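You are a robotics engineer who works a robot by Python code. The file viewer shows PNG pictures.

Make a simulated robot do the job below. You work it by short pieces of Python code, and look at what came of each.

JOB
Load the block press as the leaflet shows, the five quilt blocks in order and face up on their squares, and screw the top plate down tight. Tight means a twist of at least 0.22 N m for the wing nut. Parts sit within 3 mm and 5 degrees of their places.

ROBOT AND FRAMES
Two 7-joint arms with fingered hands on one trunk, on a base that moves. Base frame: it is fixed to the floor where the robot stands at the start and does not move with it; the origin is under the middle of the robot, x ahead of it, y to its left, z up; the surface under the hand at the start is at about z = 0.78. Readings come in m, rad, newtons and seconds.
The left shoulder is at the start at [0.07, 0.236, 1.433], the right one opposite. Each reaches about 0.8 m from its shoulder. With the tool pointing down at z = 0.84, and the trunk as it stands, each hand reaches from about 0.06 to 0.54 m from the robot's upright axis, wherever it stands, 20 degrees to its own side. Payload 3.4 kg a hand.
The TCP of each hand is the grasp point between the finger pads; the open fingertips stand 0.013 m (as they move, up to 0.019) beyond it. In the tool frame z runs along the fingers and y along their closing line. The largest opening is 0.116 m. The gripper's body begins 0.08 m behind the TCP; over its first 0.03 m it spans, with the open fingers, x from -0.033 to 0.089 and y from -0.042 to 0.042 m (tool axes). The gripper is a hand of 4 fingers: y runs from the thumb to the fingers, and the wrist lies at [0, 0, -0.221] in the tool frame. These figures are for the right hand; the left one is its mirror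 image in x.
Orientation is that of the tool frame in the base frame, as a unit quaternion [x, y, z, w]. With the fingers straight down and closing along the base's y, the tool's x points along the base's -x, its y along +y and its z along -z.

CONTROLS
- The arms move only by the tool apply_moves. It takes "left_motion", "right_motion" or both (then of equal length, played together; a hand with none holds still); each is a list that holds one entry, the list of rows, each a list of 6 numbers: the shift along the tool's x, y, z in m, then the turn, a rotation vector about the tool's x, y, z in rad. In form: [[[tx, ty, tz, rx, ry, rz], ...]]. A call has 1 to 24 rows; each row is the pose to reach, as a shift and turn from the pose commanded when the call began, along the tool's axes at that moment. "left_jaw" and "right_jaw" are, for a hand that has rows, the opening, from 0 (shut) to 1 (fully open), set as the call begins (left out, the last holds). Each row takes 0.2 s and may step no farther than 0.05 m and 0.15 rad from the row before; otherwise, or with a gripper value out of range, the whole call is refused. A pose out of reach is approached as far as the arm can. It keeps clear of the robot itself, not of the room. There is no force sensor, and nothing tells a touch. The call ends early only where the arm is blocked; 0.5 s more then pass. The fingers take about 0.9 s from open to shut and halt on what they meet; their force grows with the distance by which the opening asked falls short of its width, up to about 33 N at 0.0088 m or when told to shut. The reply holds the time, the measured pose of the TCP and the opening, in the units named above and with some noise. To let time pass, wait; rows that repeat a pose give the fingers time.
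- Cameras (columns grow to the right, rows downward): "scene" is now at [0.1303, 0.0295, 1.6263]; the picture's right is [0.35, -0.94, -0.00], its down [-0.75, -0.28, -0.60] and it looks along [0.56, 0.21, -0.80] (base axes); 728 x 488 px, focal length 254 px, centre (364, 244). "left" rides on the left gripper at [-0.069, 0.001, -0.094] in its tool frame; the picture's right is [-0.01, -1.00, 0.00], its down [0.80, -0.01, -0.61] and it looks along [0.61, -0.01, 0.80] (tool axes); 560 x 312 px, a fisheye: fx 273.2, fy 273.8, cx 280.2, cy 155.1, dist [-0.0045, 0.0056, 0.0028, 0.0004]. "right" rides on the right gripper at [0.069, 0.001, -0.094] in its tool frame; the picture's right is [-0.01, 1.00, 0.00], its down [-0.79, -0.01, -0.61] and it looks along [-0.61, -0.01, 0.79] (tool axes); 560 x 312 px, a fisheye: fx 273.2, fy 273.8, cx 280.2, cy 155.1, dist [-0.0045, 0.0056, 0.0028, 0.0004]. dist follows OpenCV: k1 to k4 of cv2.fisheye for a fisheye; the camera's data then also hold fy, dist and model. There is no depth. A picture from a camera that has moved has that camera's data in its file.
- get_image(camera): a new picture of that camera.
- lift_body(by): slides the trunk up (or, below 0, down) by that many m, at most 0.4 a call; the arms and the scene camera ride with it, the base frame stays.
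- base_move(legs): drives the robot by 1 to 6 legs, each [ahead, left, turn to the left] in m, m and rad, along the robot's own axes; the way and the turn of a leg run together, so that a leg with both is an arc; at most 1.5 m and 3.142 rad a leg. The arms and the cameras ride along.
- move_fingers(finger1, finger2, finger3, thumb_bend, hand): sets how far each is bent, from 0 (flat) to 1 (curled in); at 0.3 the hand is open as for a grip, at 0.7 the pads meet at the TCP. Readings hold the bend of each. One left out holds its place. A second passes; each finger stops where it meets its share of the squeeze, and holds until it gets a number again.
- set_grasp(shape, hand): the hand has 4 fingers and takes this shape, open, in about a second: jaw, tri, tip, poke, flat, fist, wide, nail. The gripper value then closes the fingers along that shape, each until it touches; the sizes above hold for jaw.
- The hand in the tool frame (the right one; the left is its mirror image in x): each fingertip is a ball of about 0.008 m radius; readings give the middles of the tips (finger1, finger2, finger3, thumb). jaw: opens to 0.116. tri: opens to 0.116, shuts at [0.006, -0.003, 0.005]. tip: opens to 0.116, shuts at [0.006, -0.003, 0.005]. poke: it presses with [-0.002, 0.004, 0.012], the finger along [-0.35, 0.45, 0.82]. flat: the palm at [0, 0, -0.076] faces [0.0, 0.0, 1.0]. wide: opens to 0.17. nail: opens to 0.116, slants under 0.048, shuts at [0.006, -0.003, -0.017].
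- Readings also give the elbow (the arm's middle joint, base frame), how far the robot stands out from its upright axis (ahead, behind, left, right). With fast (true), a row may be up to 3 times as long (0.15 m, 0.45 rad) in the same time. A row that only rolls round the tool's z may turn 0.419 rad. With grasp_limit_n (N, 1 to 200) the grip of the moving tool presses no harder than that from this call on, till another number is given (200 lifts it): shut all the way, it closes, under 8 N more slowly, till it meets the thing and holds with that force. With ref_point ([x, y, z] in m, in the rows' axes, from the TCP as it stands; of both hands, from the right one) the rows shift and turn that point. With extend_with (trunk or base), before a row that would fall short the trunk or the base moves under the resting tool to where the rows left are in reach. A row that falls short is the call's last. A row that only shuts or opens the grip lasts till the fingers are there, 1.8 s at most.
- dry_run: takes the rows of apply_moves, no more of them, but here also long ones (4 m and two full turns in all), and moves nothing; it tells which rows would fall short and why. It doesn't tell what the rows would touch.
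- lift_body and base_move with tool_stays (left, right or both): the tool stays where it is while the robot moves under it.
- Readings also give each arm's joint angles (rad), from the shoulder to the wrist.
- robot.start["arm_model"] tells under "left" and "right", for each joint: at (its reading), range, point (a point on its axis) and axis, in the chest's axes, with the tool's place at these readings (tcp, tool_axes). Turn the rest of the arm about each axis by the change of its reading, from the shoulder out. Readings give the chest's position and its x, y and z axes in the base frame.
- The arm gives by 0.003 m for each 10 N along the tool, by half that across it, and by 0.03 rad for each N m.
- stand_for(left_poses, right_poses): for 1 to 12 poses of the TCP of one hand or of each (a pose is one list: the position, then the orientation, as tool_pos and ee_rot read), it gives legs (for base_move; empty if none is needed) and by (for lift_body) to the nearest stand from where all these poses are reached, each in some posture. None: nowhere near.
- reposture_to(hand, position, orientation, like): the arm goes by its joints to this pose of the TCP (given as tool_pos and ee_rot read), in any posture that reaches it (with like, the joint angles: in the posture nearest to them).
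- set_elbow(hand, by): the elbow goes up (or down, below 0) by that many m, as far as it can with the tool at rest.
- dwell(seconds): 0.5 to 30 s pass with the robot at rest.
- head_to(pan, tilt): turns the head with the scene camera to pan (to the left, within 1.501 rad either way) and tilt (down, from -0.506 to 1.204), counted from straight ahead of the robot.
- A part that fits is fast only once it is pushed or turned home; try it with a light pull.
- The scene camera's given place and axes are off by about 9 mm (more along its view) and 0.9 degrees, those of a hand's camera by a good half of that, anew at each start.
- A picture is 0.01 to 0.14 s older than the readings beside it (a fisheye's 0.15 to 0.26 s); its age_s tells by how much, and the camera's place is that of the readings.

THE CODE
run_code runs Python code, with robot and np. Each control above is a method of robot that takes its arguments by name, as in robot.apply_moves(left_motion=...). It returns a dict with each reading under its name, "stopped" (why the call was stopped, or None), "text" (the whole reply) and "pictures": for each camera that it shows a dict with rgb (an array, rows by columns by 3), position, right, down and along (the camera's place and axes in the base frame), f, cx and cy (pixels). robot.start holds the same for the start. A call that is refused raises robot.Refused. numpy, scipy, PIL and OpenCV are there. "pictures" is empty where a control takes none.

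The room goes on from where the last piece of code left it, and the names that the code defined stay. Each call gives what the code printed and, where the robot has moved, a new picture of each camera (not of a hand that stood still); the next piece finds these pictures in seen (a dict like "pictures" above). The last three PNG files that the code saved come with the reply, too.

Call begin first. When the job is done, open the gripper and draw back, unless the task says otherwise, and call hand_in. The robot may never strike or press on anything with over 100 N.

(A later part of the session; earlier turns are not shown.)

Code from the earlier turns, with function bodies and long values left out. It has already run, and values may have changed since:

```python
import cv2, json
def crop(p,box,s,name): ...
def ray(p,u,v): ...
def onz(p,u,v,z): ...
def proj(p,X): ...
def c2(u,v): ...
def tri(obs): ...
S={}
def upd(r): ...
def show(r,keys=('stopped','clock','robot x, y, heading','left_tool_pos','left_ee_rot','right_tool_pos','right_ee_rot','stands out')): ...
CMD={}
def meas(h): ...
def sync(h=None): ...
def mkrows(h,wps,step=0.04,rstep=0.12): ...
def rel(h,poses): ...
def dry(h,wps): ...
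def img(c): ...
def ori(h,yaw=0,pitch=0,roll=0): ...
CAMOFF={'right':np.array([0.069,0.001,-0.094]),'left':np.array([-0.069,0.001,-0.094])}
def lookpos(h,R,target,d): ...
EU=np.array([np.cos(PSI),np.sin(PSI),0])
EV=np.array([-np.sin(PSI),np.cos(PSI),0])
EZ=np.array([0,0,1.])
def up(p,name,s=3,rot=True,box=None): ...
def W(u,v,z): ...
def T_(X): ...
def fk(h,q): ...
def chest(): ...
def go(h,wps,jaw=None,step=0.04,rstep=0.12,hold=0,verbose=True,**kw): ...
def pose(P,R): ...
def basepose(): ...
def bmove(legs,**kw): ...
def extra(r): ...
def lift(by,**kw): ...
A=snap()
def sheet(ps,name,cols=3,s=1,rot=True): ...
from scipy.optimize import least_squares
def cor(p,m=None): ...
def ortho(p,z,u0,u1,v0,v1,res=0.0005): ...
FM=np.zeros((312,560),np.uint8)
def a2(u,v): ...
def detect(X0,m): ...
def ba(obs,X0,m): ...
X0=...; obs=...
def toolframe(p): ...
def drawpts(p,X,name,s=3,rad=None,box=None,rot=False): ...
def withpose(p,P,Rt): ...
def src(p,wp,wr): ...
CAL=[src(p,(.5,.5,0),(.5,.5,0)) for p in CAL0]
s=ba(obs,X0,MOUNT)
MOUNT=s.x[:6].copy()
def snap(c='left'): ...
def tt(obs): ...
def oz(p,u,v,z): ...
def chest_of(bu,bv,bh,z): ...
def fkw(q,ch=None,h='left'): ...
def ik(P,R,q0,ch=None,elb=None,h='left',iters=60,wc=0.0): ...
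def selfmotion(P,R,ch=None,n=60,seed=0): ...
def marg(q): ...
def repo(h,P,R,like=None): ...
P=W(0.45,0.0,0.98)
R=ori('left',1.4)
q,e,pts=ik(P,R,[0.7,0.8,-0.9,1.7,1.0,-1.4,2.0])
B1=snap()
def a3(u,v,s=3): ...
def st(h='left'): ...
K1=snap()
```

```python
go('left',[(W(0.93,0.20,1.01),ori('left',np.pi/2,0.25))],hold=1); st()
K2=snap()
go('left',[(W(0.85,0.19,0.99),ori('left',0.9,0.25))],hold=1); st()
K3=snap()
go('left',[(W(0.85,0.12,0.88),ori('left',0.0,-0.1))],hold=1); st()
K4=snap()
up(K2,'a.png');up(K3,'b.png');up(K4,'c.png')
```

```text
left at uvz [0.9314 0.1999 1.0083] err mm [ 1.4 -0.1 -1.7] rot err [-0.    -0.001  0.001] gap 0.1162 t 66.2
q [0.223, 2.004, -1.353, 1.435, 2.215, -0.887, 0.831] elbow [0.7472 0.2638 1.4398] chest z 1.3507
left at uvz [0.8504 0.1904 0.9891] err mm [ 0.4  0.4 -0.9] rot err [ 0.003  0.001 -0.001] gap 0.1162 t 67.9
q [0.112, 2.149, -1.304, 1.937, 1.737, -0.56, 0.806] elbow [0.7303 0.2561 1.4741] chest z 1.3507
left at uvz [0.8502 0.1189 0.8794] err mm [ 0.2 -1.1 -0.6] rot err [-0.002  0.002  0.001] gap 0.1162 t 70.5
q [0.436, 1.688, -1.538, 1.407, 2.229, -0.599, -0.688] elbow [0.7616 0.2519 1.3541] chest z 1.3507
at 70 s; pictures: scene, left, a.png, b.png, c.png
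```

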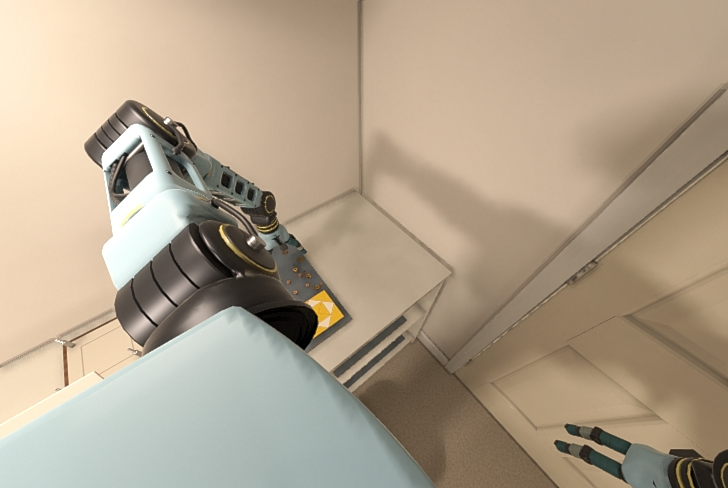

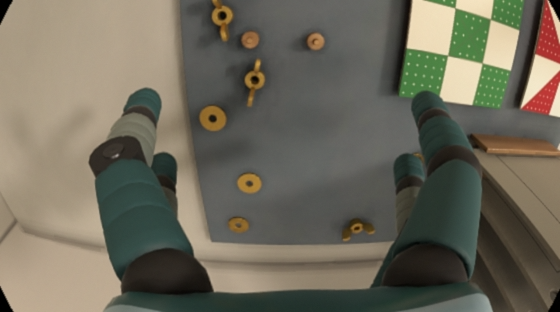

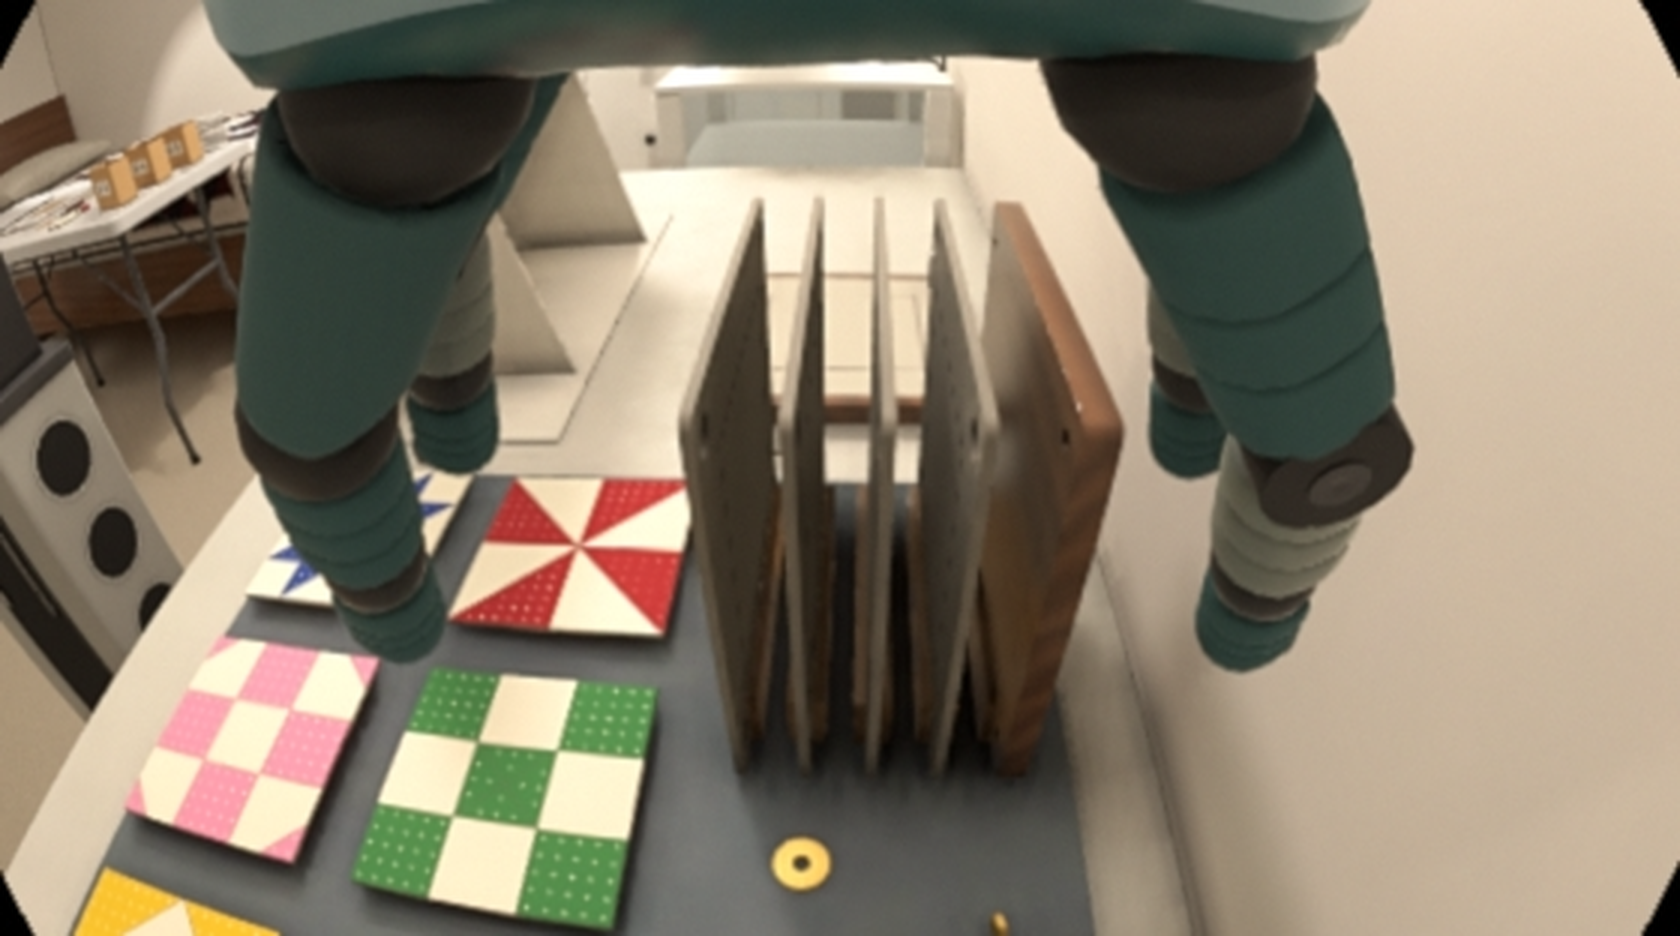

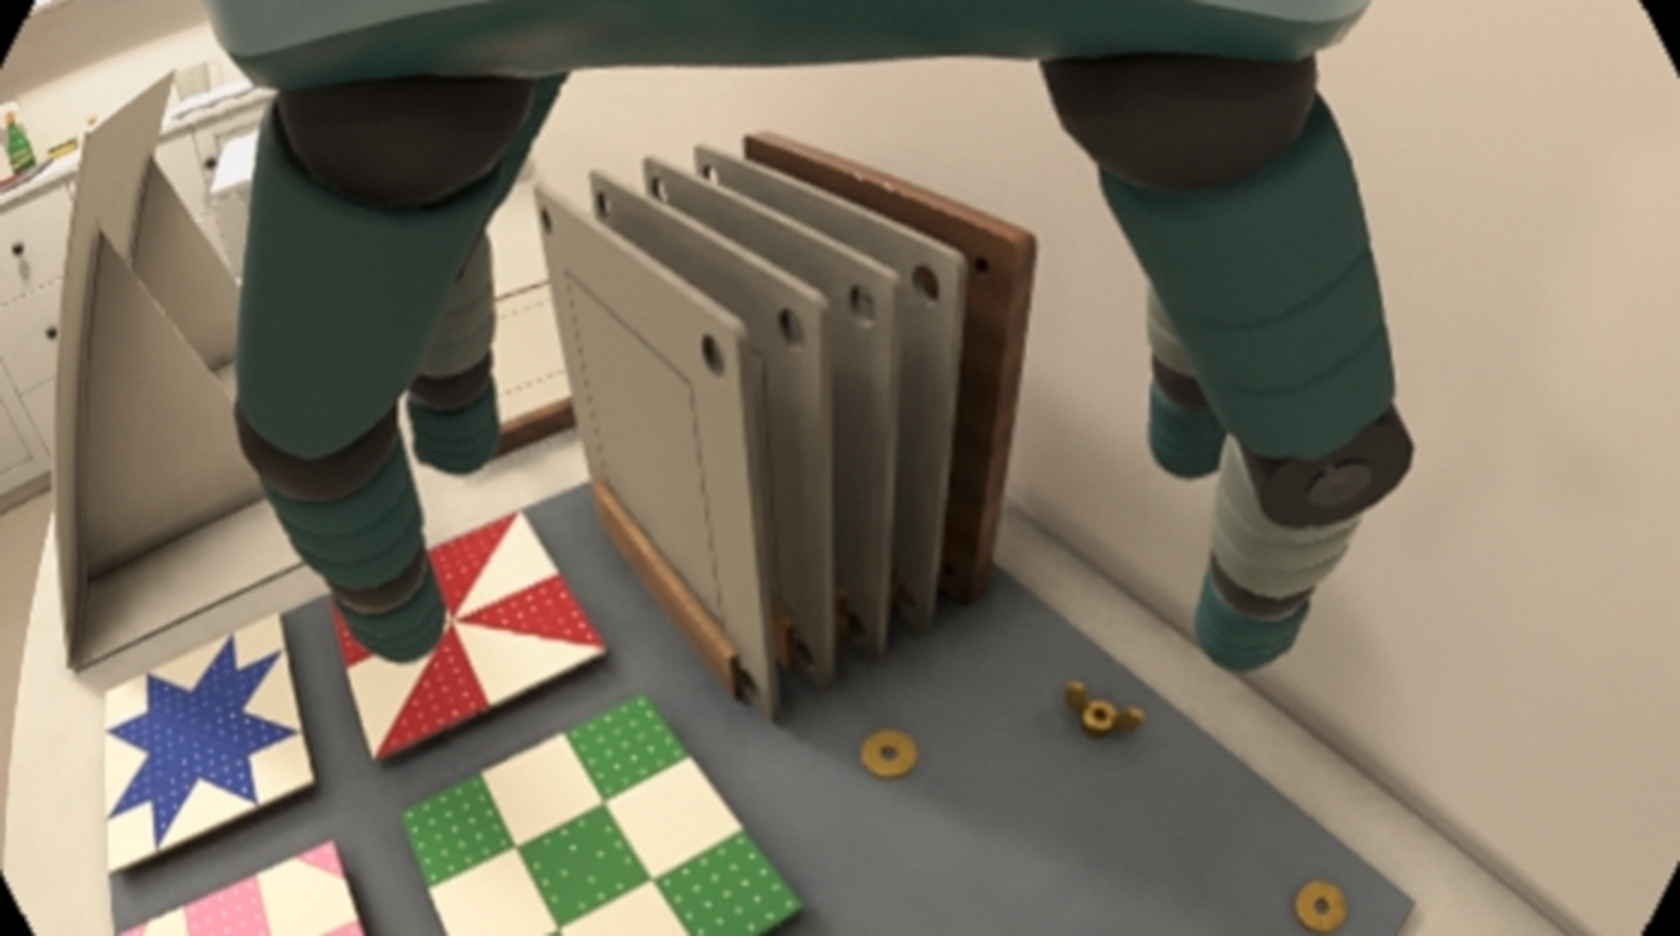

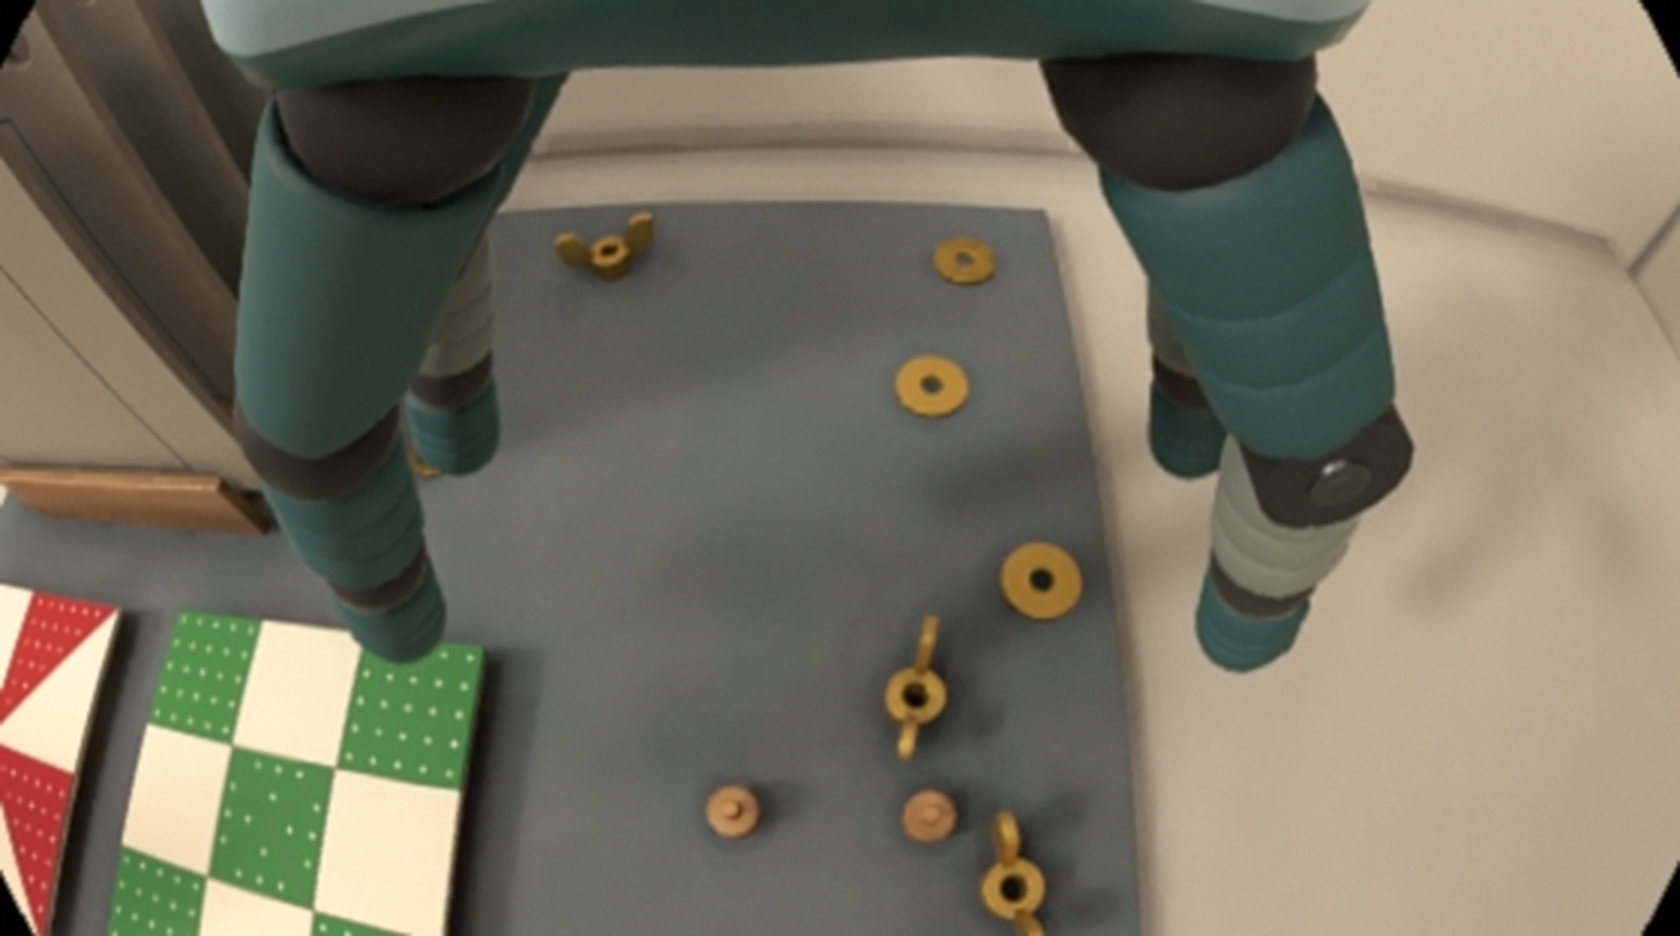

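```python
def r3(u,v,s=3): return ((1680-u)/s-0.5,(936-v)/s-0.5)
def t3(*o): return tt([(p,*r3(u,v)) for p,u,v in o])
print('washer A',t3((K1,809,621),(K2,801,862),(K3,888,752),(A,744,316)))
print('washer B',t3((K3,1321,905),(K4,964,259),(A,1060,229)))
print('washer C',t3((K4,931,384),(A,1053,290)), tt([(K4,*r3(931,384)),(B1,*a3(103,486))]))
print('washer D',tt([(K4,*r3(1041,580)),(B1,*a3(134,438)),(A,*r3(1131,383))]))
print('nut far',t3((K1,1033,696),(K3,1099,714),(K4,609,251),(A,839,215)))
print('nut 2',t3((K4,915,695),(A,1076,430)))
print('nut 3',t3((K4,1012,888),(A,1148,520)))
for n,a,b in [('s1',(688,420),(741,330)),('s2',(787,420),(824,300)),('s3',(888,420),(897,274)),('s4',(991,420),(963,256)),('plate',(1103,420),(1026,236))]:
    print(n,'near top corner',t3((K2,*a),(K3,*b)))
for n,a,b in [('s1',(758,200),(537,184)),('s2',(818,200),(595,171)),('s3',(879,199),(648,158)),('s4',(939,200),(699,147)),('plate',(1008,203),(757,134))]:
    print(n,'far top corner',t3((K2,*a),(K3,*b)))
for n,a,b,c in [('s1',(748,553),(741,773),(777,724)),('s2',(814,552),(806,772),(831,688)),('s3',(880,551),(871,772),(882,656)),('s4',(945,552),(937,774),(928,629))]:
    print(n,'near bottom',t3((K1,*a),(K2,*b),(K3,*c)))
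print('mat corner',t3((K4,1045,211),(K3,1414,903),(A,1108,204)))
```

```text
washer A (array([0.9204, 0.244 , 0.7903]), [[0.8, 0.1], [-0.5, -0.1], [-0.1, 1.2], [-0.6, -0.7]])
washer B (array([0.9937, 0.0767, 0.7931]), [[-0.1, 1.4], [1.5, -0.6], [-1.6, -0.4]])
washer C (array([0.9449, 0.0904, 0.7887]), [[1.5, 1.1], [-0.9, -0.7]]) (array([0.9421, 0.0902, 0.7889]), [[1.1, -1.1], [-0.6, -0.1]])
washer D (array([0.8791, 0.0646, 0.7888]), [[2.6, 0.7], [-0.9, 0.2], [-1.0, -1.4]])
nut far (array([0.9966, 0.1988, 0.7959]), [[0.6, -1.0], [-0.3, 1.7], [1.1, -0.2], [-0.9, -0.4]])
nut 2 (array([0.846 , 0.0993, 0.7959]), [[1.8, 0.9], [-1.1, -0.5]])
nut 3 (array([0.7986, 0.0787, 0.7991]), [[1.9, 0.6], [-1.1, -0.3]])
s1 near top corner (array([0.894 , 0.2836, 0.966 ]), [[-0.1, -1.4], [0.6, 1.2]])
s2 near top corner (array([0.9206, 0.282 , 0.9672]), [[-0.1, -1.4], [0.5, 1.1]])
s3 near top corner (array([0.9467, 0.2808, 0.9684]), [[-0.1, -1.3], [0.4, 1.0]])
s4 near top corner (array([0.9735, 0.28  , 0.9685]), [[-0.1, -2.1], [0.7, 1.6]])
plate near top corner (array([1.0039, 0.28  , 0.969 ]), [[-0.1, -2.3], [0.7, 1.6]])
s1 far top corner (array([0.8959, 0.4548, 0.9681]), [[-0.0, -0.1], [0.0, 0.1]])
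s2 far top corner (array([0.9226, 0.4527, 0.9679]), [[-0.1, -0.5], [0.2, 0.5]])
s3 far top corner (array([0.9494, 0.4539, 0.9677]), [[-0.1, -0.8], [0.3, 0.7]])
s4 far top corner (array([0.976 , 0.4536, 0.9676]), [[-0.1, -1.1], [0.3, 0.9]])
plate far top corner (array([1.0063, 0.4501, 0.9688]), [[-0.1, -1.0], [0.3, 0.9]])
s1 near bottom (array([0.8935, 0.283 , 0.7905]), [[0.8, -0.6], [-0.3, -1.0], [0.4, 1.7]])
s2 near bottom (array([0.9209, 0.2832, 0.7919]), [[0.7, -0.1], [-0.5, -1.3], [0.7, 1.3]])
s3 near bottom (array([0.9478, 0.2824, 0.7933]), [[0.7, 0.0], [-0.7, -1.5], [0.8, 1.1]])
s4 near bottom (array([0.9745, 0.282 , 0.7926]), [[0.5, -0.3], [-0.3, -1.2], [0.5, 1.3]])
mat corner (array([1.0191, 0.0438, 0.7955]), [[0.8, -0.2], [0.1, 0.8], [-0.9, -0.2]])
at 70 s; pictures: none, as the robot has not moved
```

```python
go('left',[(W(0.85,0.12,0.96),ori('left',0)),(W(0.88,0.18,1.05),ori('left',-0.3))]); st()
lift(0.03); st()
bmove([[-0.36,0,0]]); st(); print(T_(S['left_tool_pos']))
go('left',[(W(0.86,0.64,1.0),ori('left',0,-0.15))],hold=1); st()
Q1=snap(); up(Q1,'a.png')
```

```text
left at uvz [0.8796 0.1802 1.0498] err mm [-0.4  0.2 -0.2] rot err [ 0.     0.    -0.002] gap 0.1162 t 72.1
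q [0.59, 2.258, -1.536, 1.789, 2.15, -0.763, -1.0] elbow [0.7147 0.3325 1.4791] chest z 1.3536
chest [0.2518 0.3246 1.3813]
q [0.585, 2.264, -1.531, 1.789, 2.155, -0.768, -1.004] elbow [0.7179 0.3334 1.5098] chest z 1.3813
base u,v,h [ 0.2549  0.6806 -1.585 ] t 76.0
q [0.585, 2.264, -1.531, 1.791, 2.155, -0.768, -1.004] elbow [0.7207 0.6856 1.5076] chest z 1.3811
[0.8839 0.5331 1.0784]
left at uvz [0.8594 0.6394 0.9997] err mm [-0.6 -0.6 -0.3] rot err [-0.003 -0.002 -0.001] gap 0.1162 t 77.5
q [0.803, 2.194, -2.014, 1.66, 2.374, -0.682, -1.126] elbow [0.729  0.7118 1.4671] chest z 1.3813
at 78 s; pictures: scene, right, left, a.png
```

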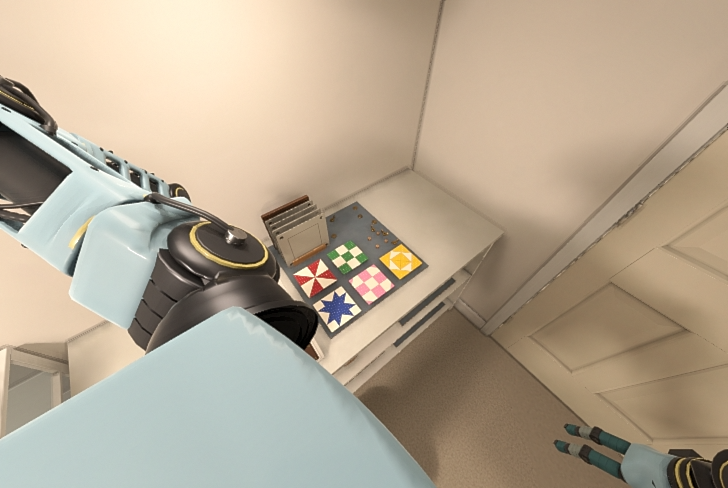

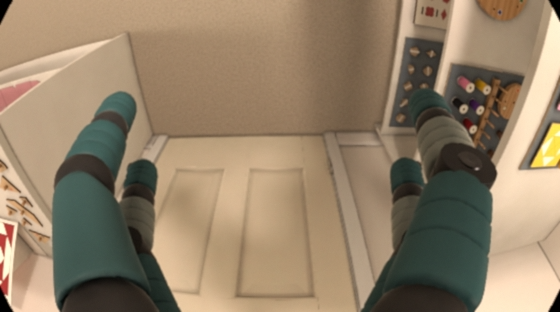

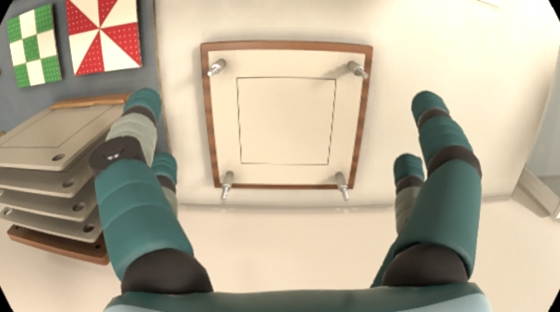

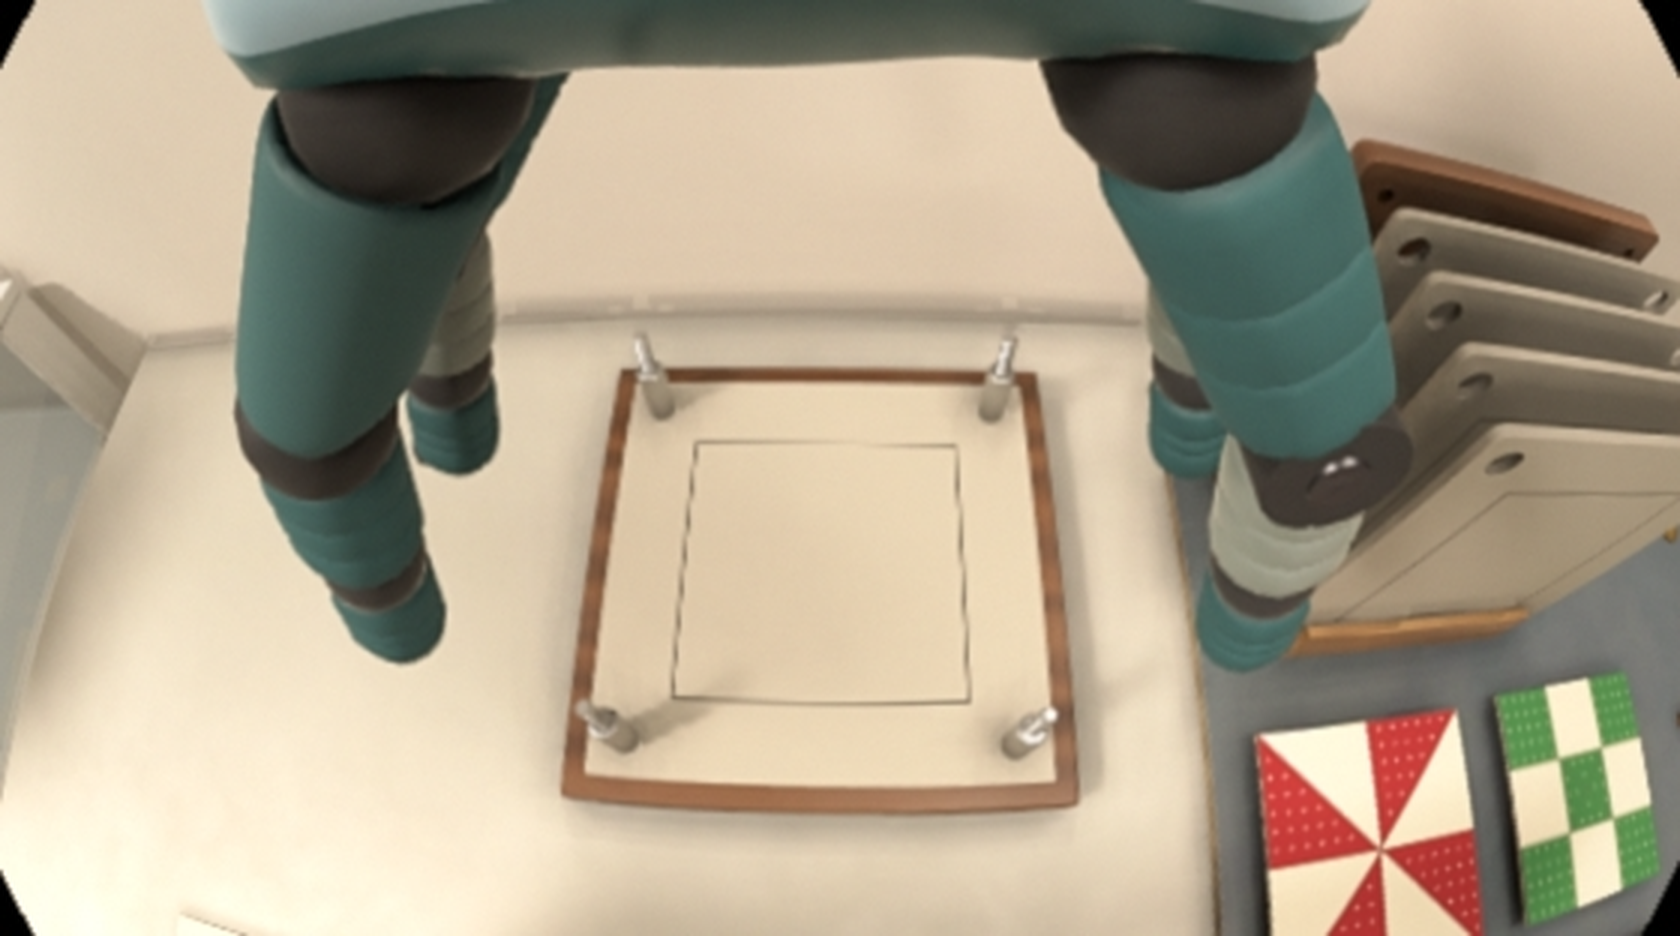

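```python
PC=W(0.935,0.645,0.80)
PV=[Q1]
for yaw,pit,d in [(-0.75,0,0.27),(-1.57,0.0,0.26),(-1.57,-0.3,0.25),(0.0,-0.1,0.22),(0.8,-0.1,0.27),(1.57,-0.15,0.27)]:
    R=ori('left',yaw,pit); P=lookpos('left',R,PC,d)
    print('tcp',T_(P),'cam',T_(P+R.apply(CAMOFF['left'])),'wrist',T_(P+R.apply([0,0,-0.221])))
    r=go('left',[(P,R)],hold=2); st()
    PV.append(snap())
    if r.get('fail'): break
sheet(PV,'a.png',3,1)
```

```text
tcp [0.8649 0.7094 0.9204] cam [0.8138 0.7557 1.0144] wrist [0.8649 0.7094 1.1414]
left at uvz [0.8659 0.7087 0.9205] err mm [ 0.9 -0.7  0.1] rot err [ 0.     0.    -0.004] gap 0.1162 t 79.6
q [1.204, 2.187, -2.484, 1.539, 2.18, -0.421, -1.901] elbow [0.7272 0.7462 1.4121] chest z 1.3823
tcp [0.9344 0.7341 0.9124] cam [0.9333 0.8031 1.0064] wrist [0.9344 0.7341 1.1334]
left at uvz [0.9334 0.7337 0.9125] err mm [-1.  -0.4  0.1] rot err [0.003 0.003 0.006] gap 0.1162 t 81.6
q [1.717, 2.311, -2.489, 1.094, 1.906, -0.817, -2.854] elbow [0.7058 0.7702 1.3353] chest z 1.3837
tcp [0.9345 0.6934 0.9244] cam [0.9334 0.7315 1.0346] wrist [0.9345 0.6281 1.1355]
left at uvz [0.9339 0.6938 0.9244] err mm [-0.5  0.4  0. ] rot err [ 0.003 -0.003  0.004] gap 0.1162 t 83.5
q [1.546, 2.049, -2.492, 1.229, 1.689, -0.895, -2.354] elbow [0.7433 0.7146 1.3595] chest z 1.3794
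tcp [0.8786 0.6447 0.8867] cam [0.8193 0.6437 0.9872] wrist [0.9007 0.6447 1.1066]
left at uvz [0.8781 0.6422 0.887 ] err mm [-0.5 -2.5  0.3] rot err [ 0.005  0.    -0.003] gap 0.1162 t 86.9
q [1.738, 2.192, -2.578, 1.3, 1.82, -0.789, -0.967] elbow [0.7258 0.745  1.3388] chest z 1.3848
tcp [0.8779 0.5853 0.9293] cam [0.8373 0.5421 1.0297] wrist [0.8932 0.6011 1.1492]
left at uvz [0.8775 0.5844 0.9302] err mm [-0.3 -0.9  0.9] rot err [ 0.001 -0.006 -0.003] gap 0.1162 t 88.9
q [1.506, 2.15, -2.358, 1.491, 1.855, -0.731, -0.033] elbow [0.7317 0.7374 1.3745] chest z 1.3848
tcp [0.9356 0.5689 0.9332] cam [0.9365 0.5147 1.0365] wrist [0.9356 0.6019 1.1518]
left at uvz [0.935  0.5688 0.9351] err mm [-0.5 -0.1  1.9] rot err [ 0.004 -0.002  0.004] gap 0.1162 t 91.0
q [1.58, 2.059, -2.41, 1.265, 2.065, -0.703, 0.531] elbow [0.7433 0.7154 1.3623] chest z 1.3848
at 91 s; pictures: scene, left, a.png
```

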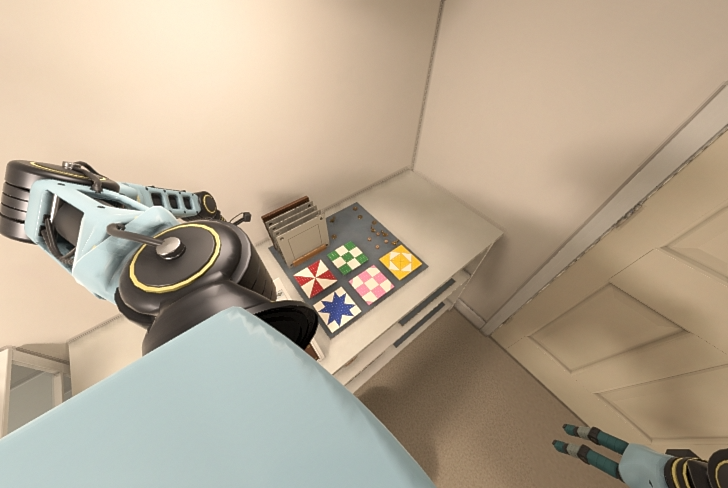

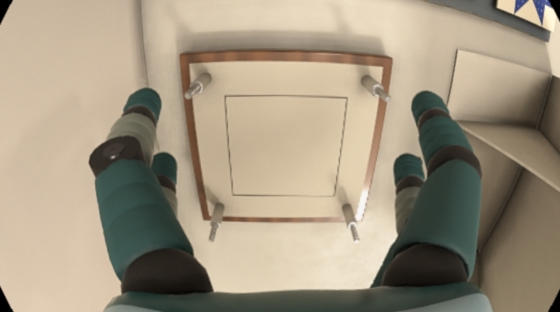

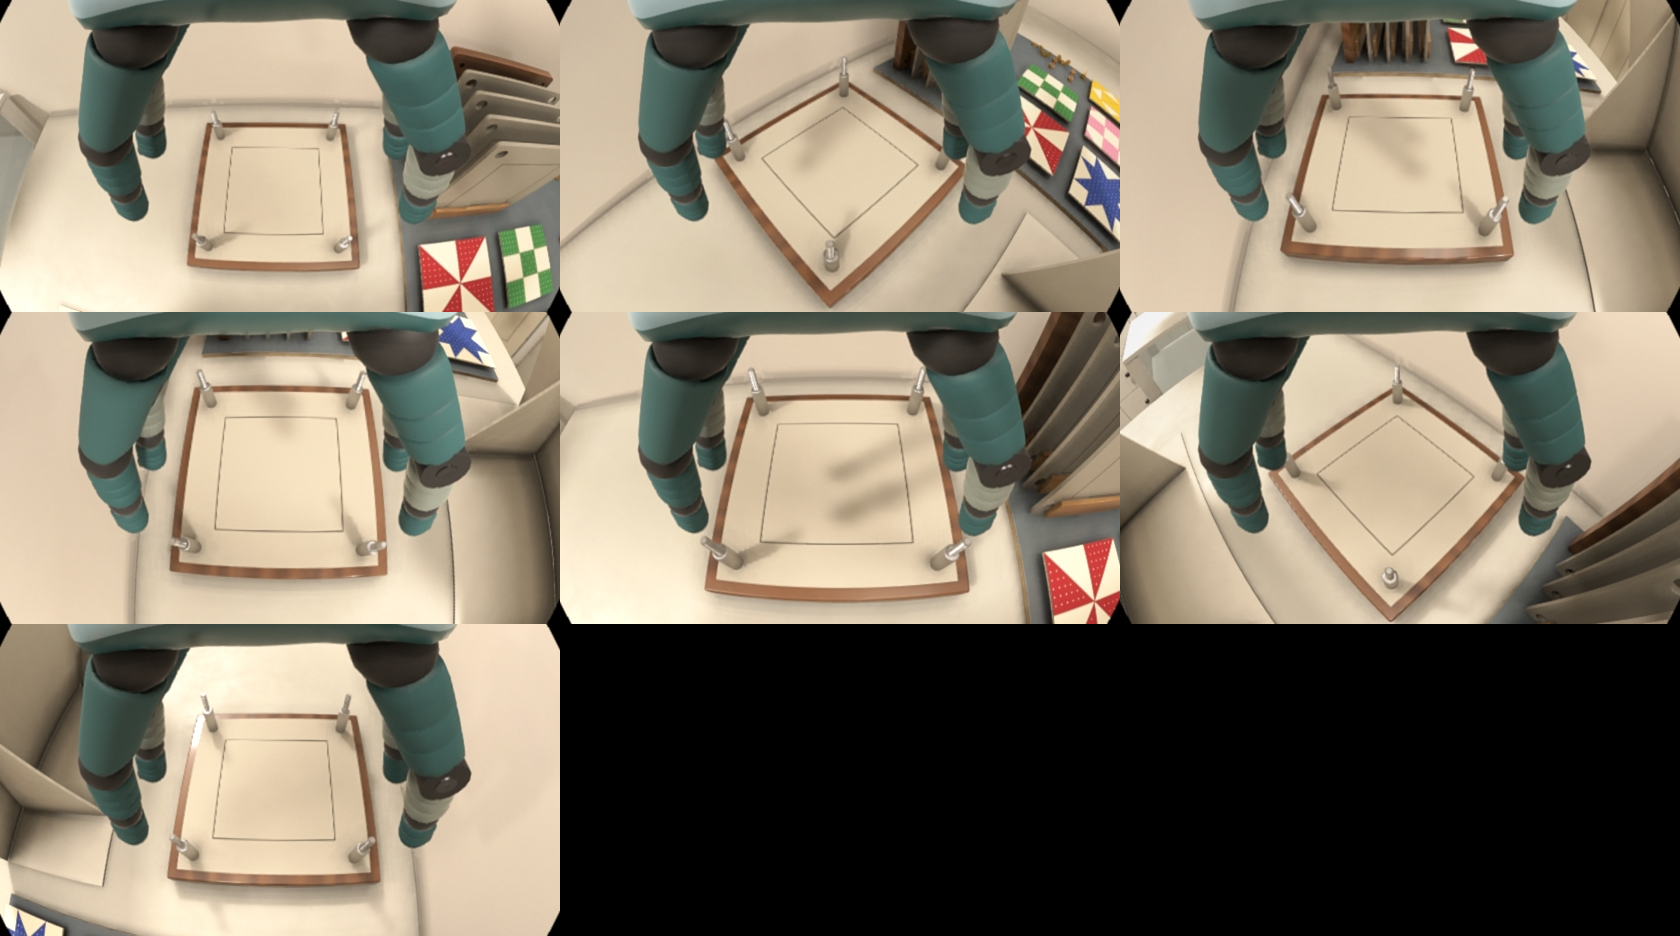

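```python
from scipy.ndimage import map_coordinates, gaussian_filter
def sample(p,X,ch=None):
    px=proj(cor(p),X.reshape(-1,3))
    im=p['rgb'].astype(float)
    if ch is None: 
        out=np.stack([map_coordinates(im[...,c],[px[:,1],px[:,0]],order=3,mode='nearest') for c in range(3)],-1).reshape(X.shape[:-1]+(3,))
    else: out=map_coordinates(ch(im),[px[:,1],px[:,0]],order=3,mode='nearest').reshape(X.shape[:-1])
    return out,px.reshape(X.shape[:-1]+(2,))
def sqcorners(c,a,half,z):
    e1=np.array([np.cos(a),np.sin(a)]); e2=np.array([-np.sin(a),np.cos(a)])
    return [np.r_[np.array(c)+half*(i*e1+j*e2),z] for i,j in[(1,1),(1,-1),(-1,-1),(-1,1)]]
def findlines(p,cs,rng=0.005,kind='dark',mask=True,n=24,ch=lambda im:im.mean(2),t0=0.08):
    # cs: corners in uvz ; returns refined corners (uvz, on same plane), rms
    L=[]
    for k in range(4):
        a,b=np.array(cs[k]),np.array(cs[(k+1)%4]); d=(b-a)/np.linalg.norm(b-a); nrm=np.array([-d[1],d[0],0])
        ts=np.linspace(t0,1-t0,n); ss=np.arange(-rng,rng,0.0001)
        G=a+ts[:,None,None]*(b-a)+ss[None,:,None]*nrm
        val=0
        for o in(-0.001,0,0.001):
            H=G+o*d; X=H[...,0:1]*EU+H[...,1:2]*EV+H[...,2:3]*EZ
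            v_,px_=sample(p,X,ch); val=val+v_
            if o==0: px=px_
        pts=[]
        for i in range(n):
            g=gaussian_filter(val[i],3)
            if kind=='dark': sc=gaussian_filter(val[i],25)-g
            else: sc=np.abs(np.gradient(g))
            j=np.argmax(sc[5:-5])+5; u,v=px[i,j]
            if not(2<u<558 and 2<v<310) or (mask is True and FM[int(v),int(u)]): continue
            pts.append((ts[i],ss[j],sc[j]))
        pts=np.array(pts)
        if len(pts)<4: L.append(None); continue
        s=least_squares(lambda x:(x[0]+x[1]*pts[:,0]-pts[:,1])*1e3,[np.median(pts[:,1]),0],loss='cauchy',f_scale=0.2,x_scale=1e-3)
        L.append((a+s.x[0]*nrm,b+(s.x[0]+s.x[1])*nrm,np.median(np.abs(s.fun)),len(pts)))
    out=[]
    for k in range(4):
        l1,l2=L[k-1],L[k]
        if l1 is None or l2 is None: out.append(None); continue
        t=np.linalg.solve(np.stack([(l1[1]-l1[0])[:2],-(l2[1]-l2[0])[:2]],1),(l2[0]-l1[0])[:2])
        out.append(l1[0]+t[0]*(l1[1]-l1[0]))
    return out,L
print([oz(Q1,*r3(*x),0.80) for x in[(696,441),(957,446),(970,703),(673,696)]])
print(tt([(Q1,*r3(696,441)),(PV[2],559-212,311-210)][:1]+[(PV[6],560-335-.5,312-(840-624)-.5)]))
```

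```text
[array([0.9912, 0.7008, 0.8   ]), array([0.9893, 0.5851, 0.8   ]), array([0.875 , 0.5859, 0.8   ]), array([0.8764, 0.7005, 0.8   ])]
(array([1.0208, 0.6661, 0.7164]), [[-30.4, -11.0], [-7.5, 38.9]])
at 91 s; pictures: none, as the robot has not moved
```

```python
cs=sqcorners((0.933,0.643),-0.01,0.0573,0.80)
SQ=[]
for p in PV:
    c,L=findlines(p,cs,0.007); c,L=findlines(p,c,0.002)
    SQ.append([proj(cor(p),W(*x))[0] for x in c]); c=np.array(c)
    print(c.mean(0),[round(np.linalg.norm(c[k]-c[k-1])*1e3,1) for k in range(4)],[round(l[2],2) for l in L])
ALLP=CAL+PV+[K1,K2,K3,K4,B1]
obs2=[o for o in obs if o[1]<7]
nX=7; XX=list(X0[:7])
for k in range(4):
    XX.append(W(*cs[k]))
    for i in range(len(PV)): obs2.append((len(CAL)+i,7+k,SQ[i][k]))
# checker corners in the other views
def detect2(ps_,off,X0):
    o=[]
    for i,p in enumerate(ps_):
        g=(p['rgb'].astype(np.float32).min(2)); px=proj(cor(p),np.array(X0))
        for j,(u,v) in enumerate(px):
            if not(8<u<552 and 8<v<304) or FM[int(v),int(u)]: continue
            c=np.array([[[u,v]]],np.float32); cv2.cornerSubPix(g,c,(4,4),(-1,-1),(3,50,0.01))
            d=np.linalg.norm(c[0,0]-[u,v])
            if 1e-4<d<4: o.append((off+i,j,c[0,0].astype(float)))
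    return o
X7=s.x[6:].reshape(-1,3)[:7]
obs2+=detect2([K1,K2,K3,K4],len(CAL)+len(PV),X7)+detect2([Q1],len(CAL),X7)
def ba2(P_,obs,X0,m,sp=0.0005,sr=0.0015):
    n=len(P_); X0=np.array(X0); by=[[ (j,c) for i,j,c in obs if i==k] for k in range(n)]
    def f(x):
        m=x[:6]; D=x[6:6+6*n].reshape(n,6); X=x[6+6*n:].reshape(-1,3); r=[]
        for k in range(n):
            if by[k]: r.append(((proj(cor(P_[k],m+D[k]),X[[j for j,c in by[k]]])-np.array([c for j,c in by[k]]))/0.25).ravel())
        return np.r_[np.concatenate(r),(D[:,:3]/sp).ravel(),(D[:,3:]/sr).ravel(),m[:3]/0.006,m[3:]/0.01,(X-X0).ravel()*1]
    s=least_squares(f,np.r_[m,np.zeros(6*n),X0.ravel()],loss='soft_l1',f_scale=1.5,x_scale=0.001)
    return s,s.x[:6],s.x[6:6+6*n].reshape(n,6),s.x[6+6*n:].reshape(-1,3)
s2,m2,D,X=ba2(ALLP,obs2,XX,MOUNT)
print(m2,np.sqrt(np.diag(np.linalg.inv(s2.jac.T@s2.jac)))[:6]); print(np.round(D*1e3,1)); print(T_(X)); print(np.sqrt(np.mean(s2.fun[:2*len(obs2)]**2))*0.25)
```

```text
[0.9327 0.6434 0.8   ] [np.float64(115.8), np.float64(115.5), np.float64(114.6), np.float64(114.1)] [np.float64(0.45), np.float64(0.2), np.float64(0.1), np.float64(0.3)]
[0.9334 0.6441 0.8   ] [np.float64(114.5), np.float64(114.4), np.float64(114.4), np.float64(114.0)] [np.float64(0.0), np.float64(0.1), np.float64(0.0), np.float64(0.0)]
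[0.9332 0.6431 0.8   ] [np.float64(114.8), np.float64(113.8), np.float64(114.9), np.float64(115.5)] [np.float64(0.1), np.float64(0.1), np.float64(0.1), np.float64(0.1)]
[0.9328 0.6432 0.8   ] [np.float64(114.5), np.float64(114.4), np.float64(114.9), np.float64(115.4)] [np.float64(0.1), np.float64(0.0), np.float64(0.1), np.float64(0.1)]
[0.9319 0.6426 0.8   ] [np.float64(115.3), np.float64(114.6), np.float64(114.9), np.float64(114.4)] [np.float64(0.0), np.float64(0.1), np.float64(0.0), np.float64(0.1)]
[0.9318 0.6431 0.8   ] [np.float64(115.2), np.float64(115.1), np.float64(115.0), np.float64(114.9)] [np.float64(0.1), np.float64(0.0), np.float64(0.0), np.float64(0.1)]
[0.9322 0.6441 0.8   ] [np.float64(115.1), np.float64(115.3), np.float64(115.1), np.float64(114.3)] [np.float64(0.2), np.float64(0.1), np.float64(0.2), np.float64(0.1)]
[-0.0039  0.0031 -0.0073 -0.0049  0.0026  0.0033] [0.0005 0.0008 0.0009 0.0016 0.0015 0.0012]
[[ 0.  -0.  -1.4  0.4 -1.   3.6]
 [ 0.  -0.5  0.1  1.  -0.2  0.5]
 [-0.4 -0.2 -0.1  0.7  1.  -0.8]
 [ 0.3  0.1  0.5 -0.4  0.6 -0.6]
 [ 0.1 -0.1  2.   0.4 -1.1 12.4]
 [ 0.1  0.8  0.2 -0.8  1.  -2. ]
 [ 0.3  0.2 -0.3 -1.4  2.5 -3. ]
 [ 0.1  0.2 -0.4 -0.2 -0.2  2.6]
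 [ 0.1  0.1 -0.3  0.4 -0.7  0. ]
 [-0.9 -0.  -0.9 -0.1 -0.3 -5.7]
 [-0.3 -0.1 -0.  -0.1 -0.2  0.3]
 [ 0.   0.2  0.1 -0.1  0.3  0.3]
 [ 0.4  0.3  0.3 -0.3  0.6  1. ]
 [-0.1  0.1  0.4 -0.3 -0.9  1.1]
 [ 0.1 -0.8 -0.1  1.3 -0.1  0.9]
 [ 0.5 -0.1 -0.2 -0.3  1.6 -0.6]
 [-0.2 -0.4  0.1  0.5 -0.8 -2.1]
 [-0.5  0.2  0.2 -0.7 -1.  -0.7]
 [ 0.   0.   0.1 -0.2 -0.  -0.2]
 [-0.  -0.  -0.  -0.   0.  -0. ]]
[[0.8162 0.2825 0.8001]
 [0.8156 0.2446 0.8002]
 [0.7776 0.2451 0.8   ]
 [0.7781 0.2831 0.8001]
 [0.6709 0.2858 0.7998]
 [0.6703 0.2477 0.7999]
 [0.7957 0.4084 0.8005]
 [0.9905 0.7003 0.8004]
 [0.9899 0.5851 0.7999]
 [0.8745 0.5856 0.8003]
 [0.8751 0.7008 0.7995]]
0.15964233557195734
at 91 s; pictures: none, as the robot has not moved
```

```python
MOUNT=m2.copy()
FIX=[cor(p,m2+D[k]) for k,p in enumerate(ALLP)]
PVc=FIX[len(CAL):len(CAL)+len(PV)]
K1c,K2c,K3c,K4c,B1c=FIX[-5:]
sq=T_(X[7:11]); PCEN=sq[:,:2].mean(0); 
PANG=np.mean([np.arctan2(*(sq[0]-sq[3])[1::-1]),np.arctan2(*(sq[1]-sq[2])[1::-1]),np.arctan2(*(sq[0]-sq[1])[1::-1])-np.pi/2,np.arctan2(*(sq[3]-sq[2])[1::-1])-np.pi/2]); print(PCEN,PANG)
def vplane(p,c,w=0.02,z0=0.785,z1=0.865,res=0.0002):
    # picture resampled on the upright plane through c that faces the camera
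    p=cor(p); C=W(c[0],c[1],0); d=C-p['position']; d[2]=0; d/=np.linalg.norm(d); e=np.array([d[1],-d[0],0])
    ss=np.arange(-w,w,res); zs=np.arange(z1,z0,-res)
    X=C+ss[None,:,None]*e+zs[:,None,None]*EZ
    im,px=sample(p,X); return np.clip(im,0,255).astype(np.uint8),T_(e)
posts=[x[:2] for x in sqcorners(PCEN,PANG,0.076,0)]
ims=[]
for k in range(4):
    for i in (1,2,4,5,6):
        im,e=vplane(PVc[i],posts[k],0.015,res=0.0002); im=im.copy()
        im[:,75,:]=(im[:,75,:]*0.5+[127,0,0]).astype(np.uint8)
        for z in np.arange(0.79,0.865,0.01): im[int((0.865-z)/0.0002),:20]=(0,0,255)
        ims.append(im)
sheet(ims,'a.png',10,1,False)
```

```text
[0.9325 0.6429] -0.005116249950623637
at 91 s; pictures: a.png
```

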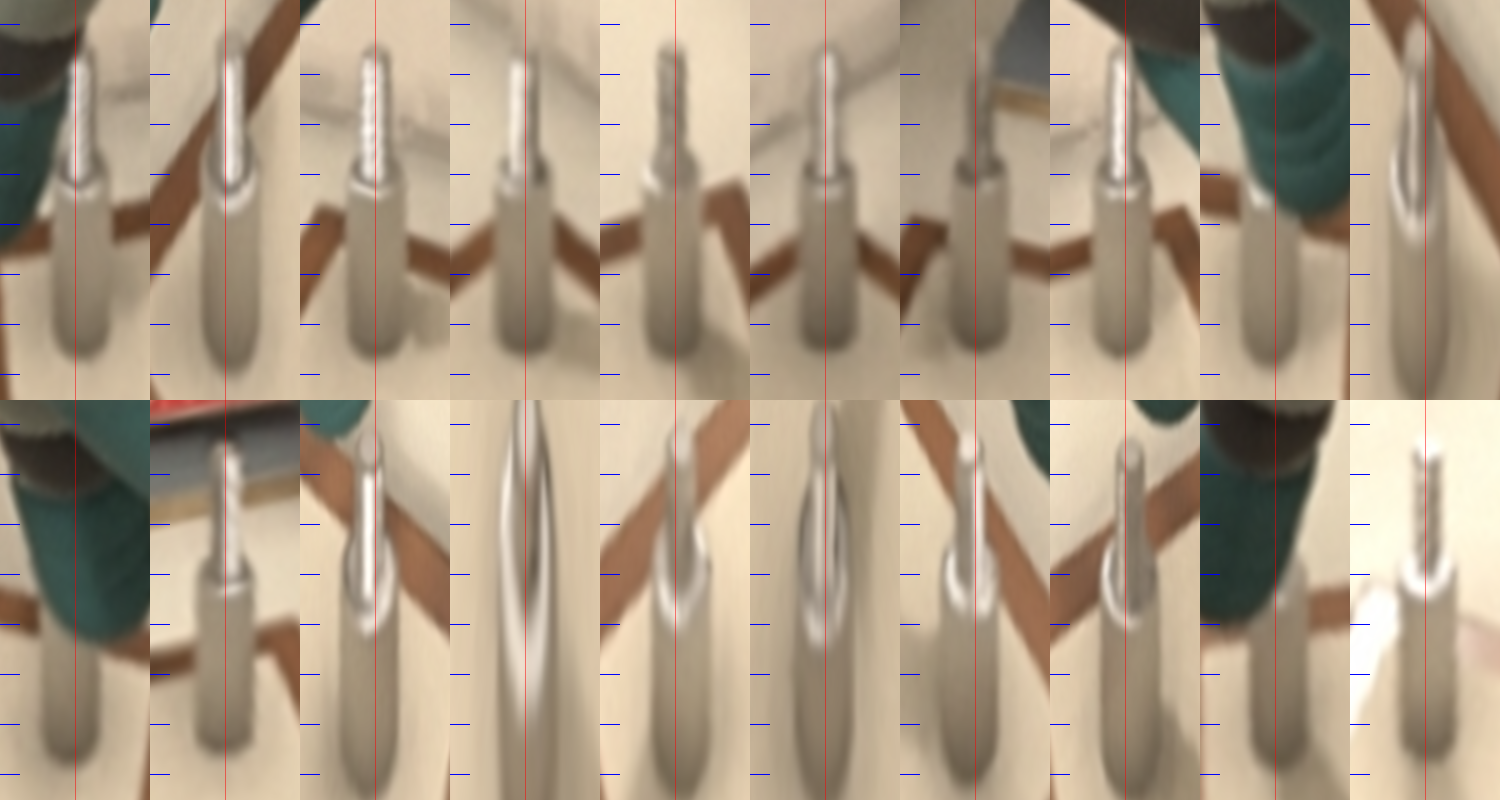

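```python
go('left',[(W(0.90,0.66,1.0),ori('left',0.0))]); st()
def fing(b,h='left'):
    b=[b]*4 if np.isscalar(b) else b
    kw={k:float(x) for k,x in zip(('finger1','finger2','finger3','thumb_bend'),b) if x is not None}
    r=upd(robot.move_fingers(hand=h,**kw)); 
    if extra(r): print(extra(r))
    print('bend',S[h+'_bend'],'gap',S[h+'_finger_gap'],S[h+'_fingertips']); return r
def shape(s,h='left'):
    r=upd(robot.set_grasp(shape=s,hand=h))
    if extra(r): print(extra(r))
    print(s,'bend',S[h+'_bend'],'gap',S[h+'_finger_gap'],S[h+'_fingertips']); return r
def jaw(x,h='left',n=1,pr=True,**kw):
    r=go(h,[(None,None)],jaw=x,hold=n-1,verbose=False,**kw)
    if pr: print('jaw',round(x,3),'bend',S[h+'_bend'],'gap',S[h+'_finger_gap'],S[h+'_fingertips'],'t',S['clock'])
    return r
ims=[]
shape('wide'); ims.append(snap())
jaw(0.72); ims.append(snap())
fing(0.1); ims.append(snap())
fing(0.0); ims.append(snap())
shape('jaw'); jaw(0.2); ims.append(snap())
jaw(0.0); ims.append(snap())
shape('nail'); jaw(0.26); ims.append(snap())
jaw(0.17); ims.append(snap())
shape('tip'); jaw(0.17); ims.append(snap())
sheet(ims,'a.png',3,1)
```

```text
left at uvz [0.9007 0.6594 1.0028] err mm [ 0.7 -0.6  2.8] rot err [0.006 0.    0.001] gap 0.1162 t 94.5
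q [1.333, 2.412, -2.08, 1.623, 1.751, -0.902, -0.885] elbow [0.6947 0.7902 1.409 ] chest z 1.3771
wide bend [0.0, 0.0, 0.0, 0.0] gap 0.17 [[-0.0197, 0.0945, -0.0133], [0.0185, 0.0937, -0.012], [0.0188, -0.094, -0.0127], [-0.019, -0.0939, -0.0132]]
jaw 0.72 bend [0.27, 0.27, 0.28, 0.31] gap 0.1245 [[-0.0189, 0.0688, 0.0033], [0.0194, 0.0696, 0.0028], [0.0193, -0.0693, 0.0033], [-0.0194, -0.0692, 0.0027]] t 97.3
bend [0.1, 0.1, 0.1, 0.13] gap 0.1531 [[-0.0191, 0.0845, -0.0054], [0.019, 0.0842, -0.0046], [0.0186, -0.0845, -0.0053], [-0.0185, -0.0835, -0.0048]]
bend [0.0, 0.0, 0.0, 0.0] gap 0.1691 [[-0.019, 0.0925, -0.0115], [0.0192, 0.0921, -0.0113], [0.019, -0.0922, -0.0108], [-0.019, -0.0918, -0.0117]]
jaw bend [0.28, 0.28, 0.28, 0.28] gap 0.1158 [[-0.0188, 0.0677, 0.0043], [0.0191, 0.0685, 0.0037], [0.0194, -0.0677, 0.0031], [-0.0184, -0.0676, 0.0053]]
jaw 0.2 bend [0.64, 0.64, 0.64, 0.63] gap 0.0209 [[-0.0187, 0.0168, 0.003], [0.0186, 0.0171, 0.0041], [0.0195, -0.0169, 0.0039], [-0.0194, -0.0169, 0.0041]] t 102.0
jaw 0.0 bend [0.71, 0.72, 0.72, 0.71] gap 0.0 [[-0.0194, 0.0061, 0.0039], [0.0187, 0.0054, 0.0042], [0.0194, -0.0038, 0.0045], [-0.0192, -0.0025, 0.0025]] t 103.5
nail bend [0.36, 0.36, 0.36, 0.3] gap 0.1151 [[-0.0188, 0.058, 0.0077], [0.0192, 0.0574, 0.0084], [0.0188, -0.056, 0.0079], [-0.0196, -0.0597, 0.0075]]
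jaw 0.26 bend [0.65, 0.65, 0.64, 0.48] gap 0.0291 [[-0.0191, 0.0222, -0.0174], [0.0188, 0.0218, -0.0183], [0.0189, -0.0221, -0.0175], [-0.0185, -0.022, -0.0178]] t 106.2
jaw 0.17 bend [0.72, 0.72, 0.72, 0.48] gap 0.0174 [[-0.0187, 0.0128, -0.0195], [0.0192, 0.0142, -0.0183], [0.0192, -0.0139, -0.0186], [-0.0184, -0.0157, -0.019]] t 107.2
tip bend [0.31, 0.31, 0.31, 0.3] gap 0.1139 [[-0.02, 0.0641, 0.0048], [0.0192, 0.064, 0.0056], [0.0186, -0.064, 0.0048], [-0.0184, -0.0641, 0.004]]
jaw 0.17 bend [0.65, 0.64, 0.64, 0.63] gap 0.0195 [[-0.0193, 0.0157, 0.0038], [0.0188, 0.0158, 0.0041], [0.0188, -0.0157, 0.0036], [-0.0191, -0.0167, 0.0044]] t 110.3
at 110 s; pictures: scene, left, a.png
```

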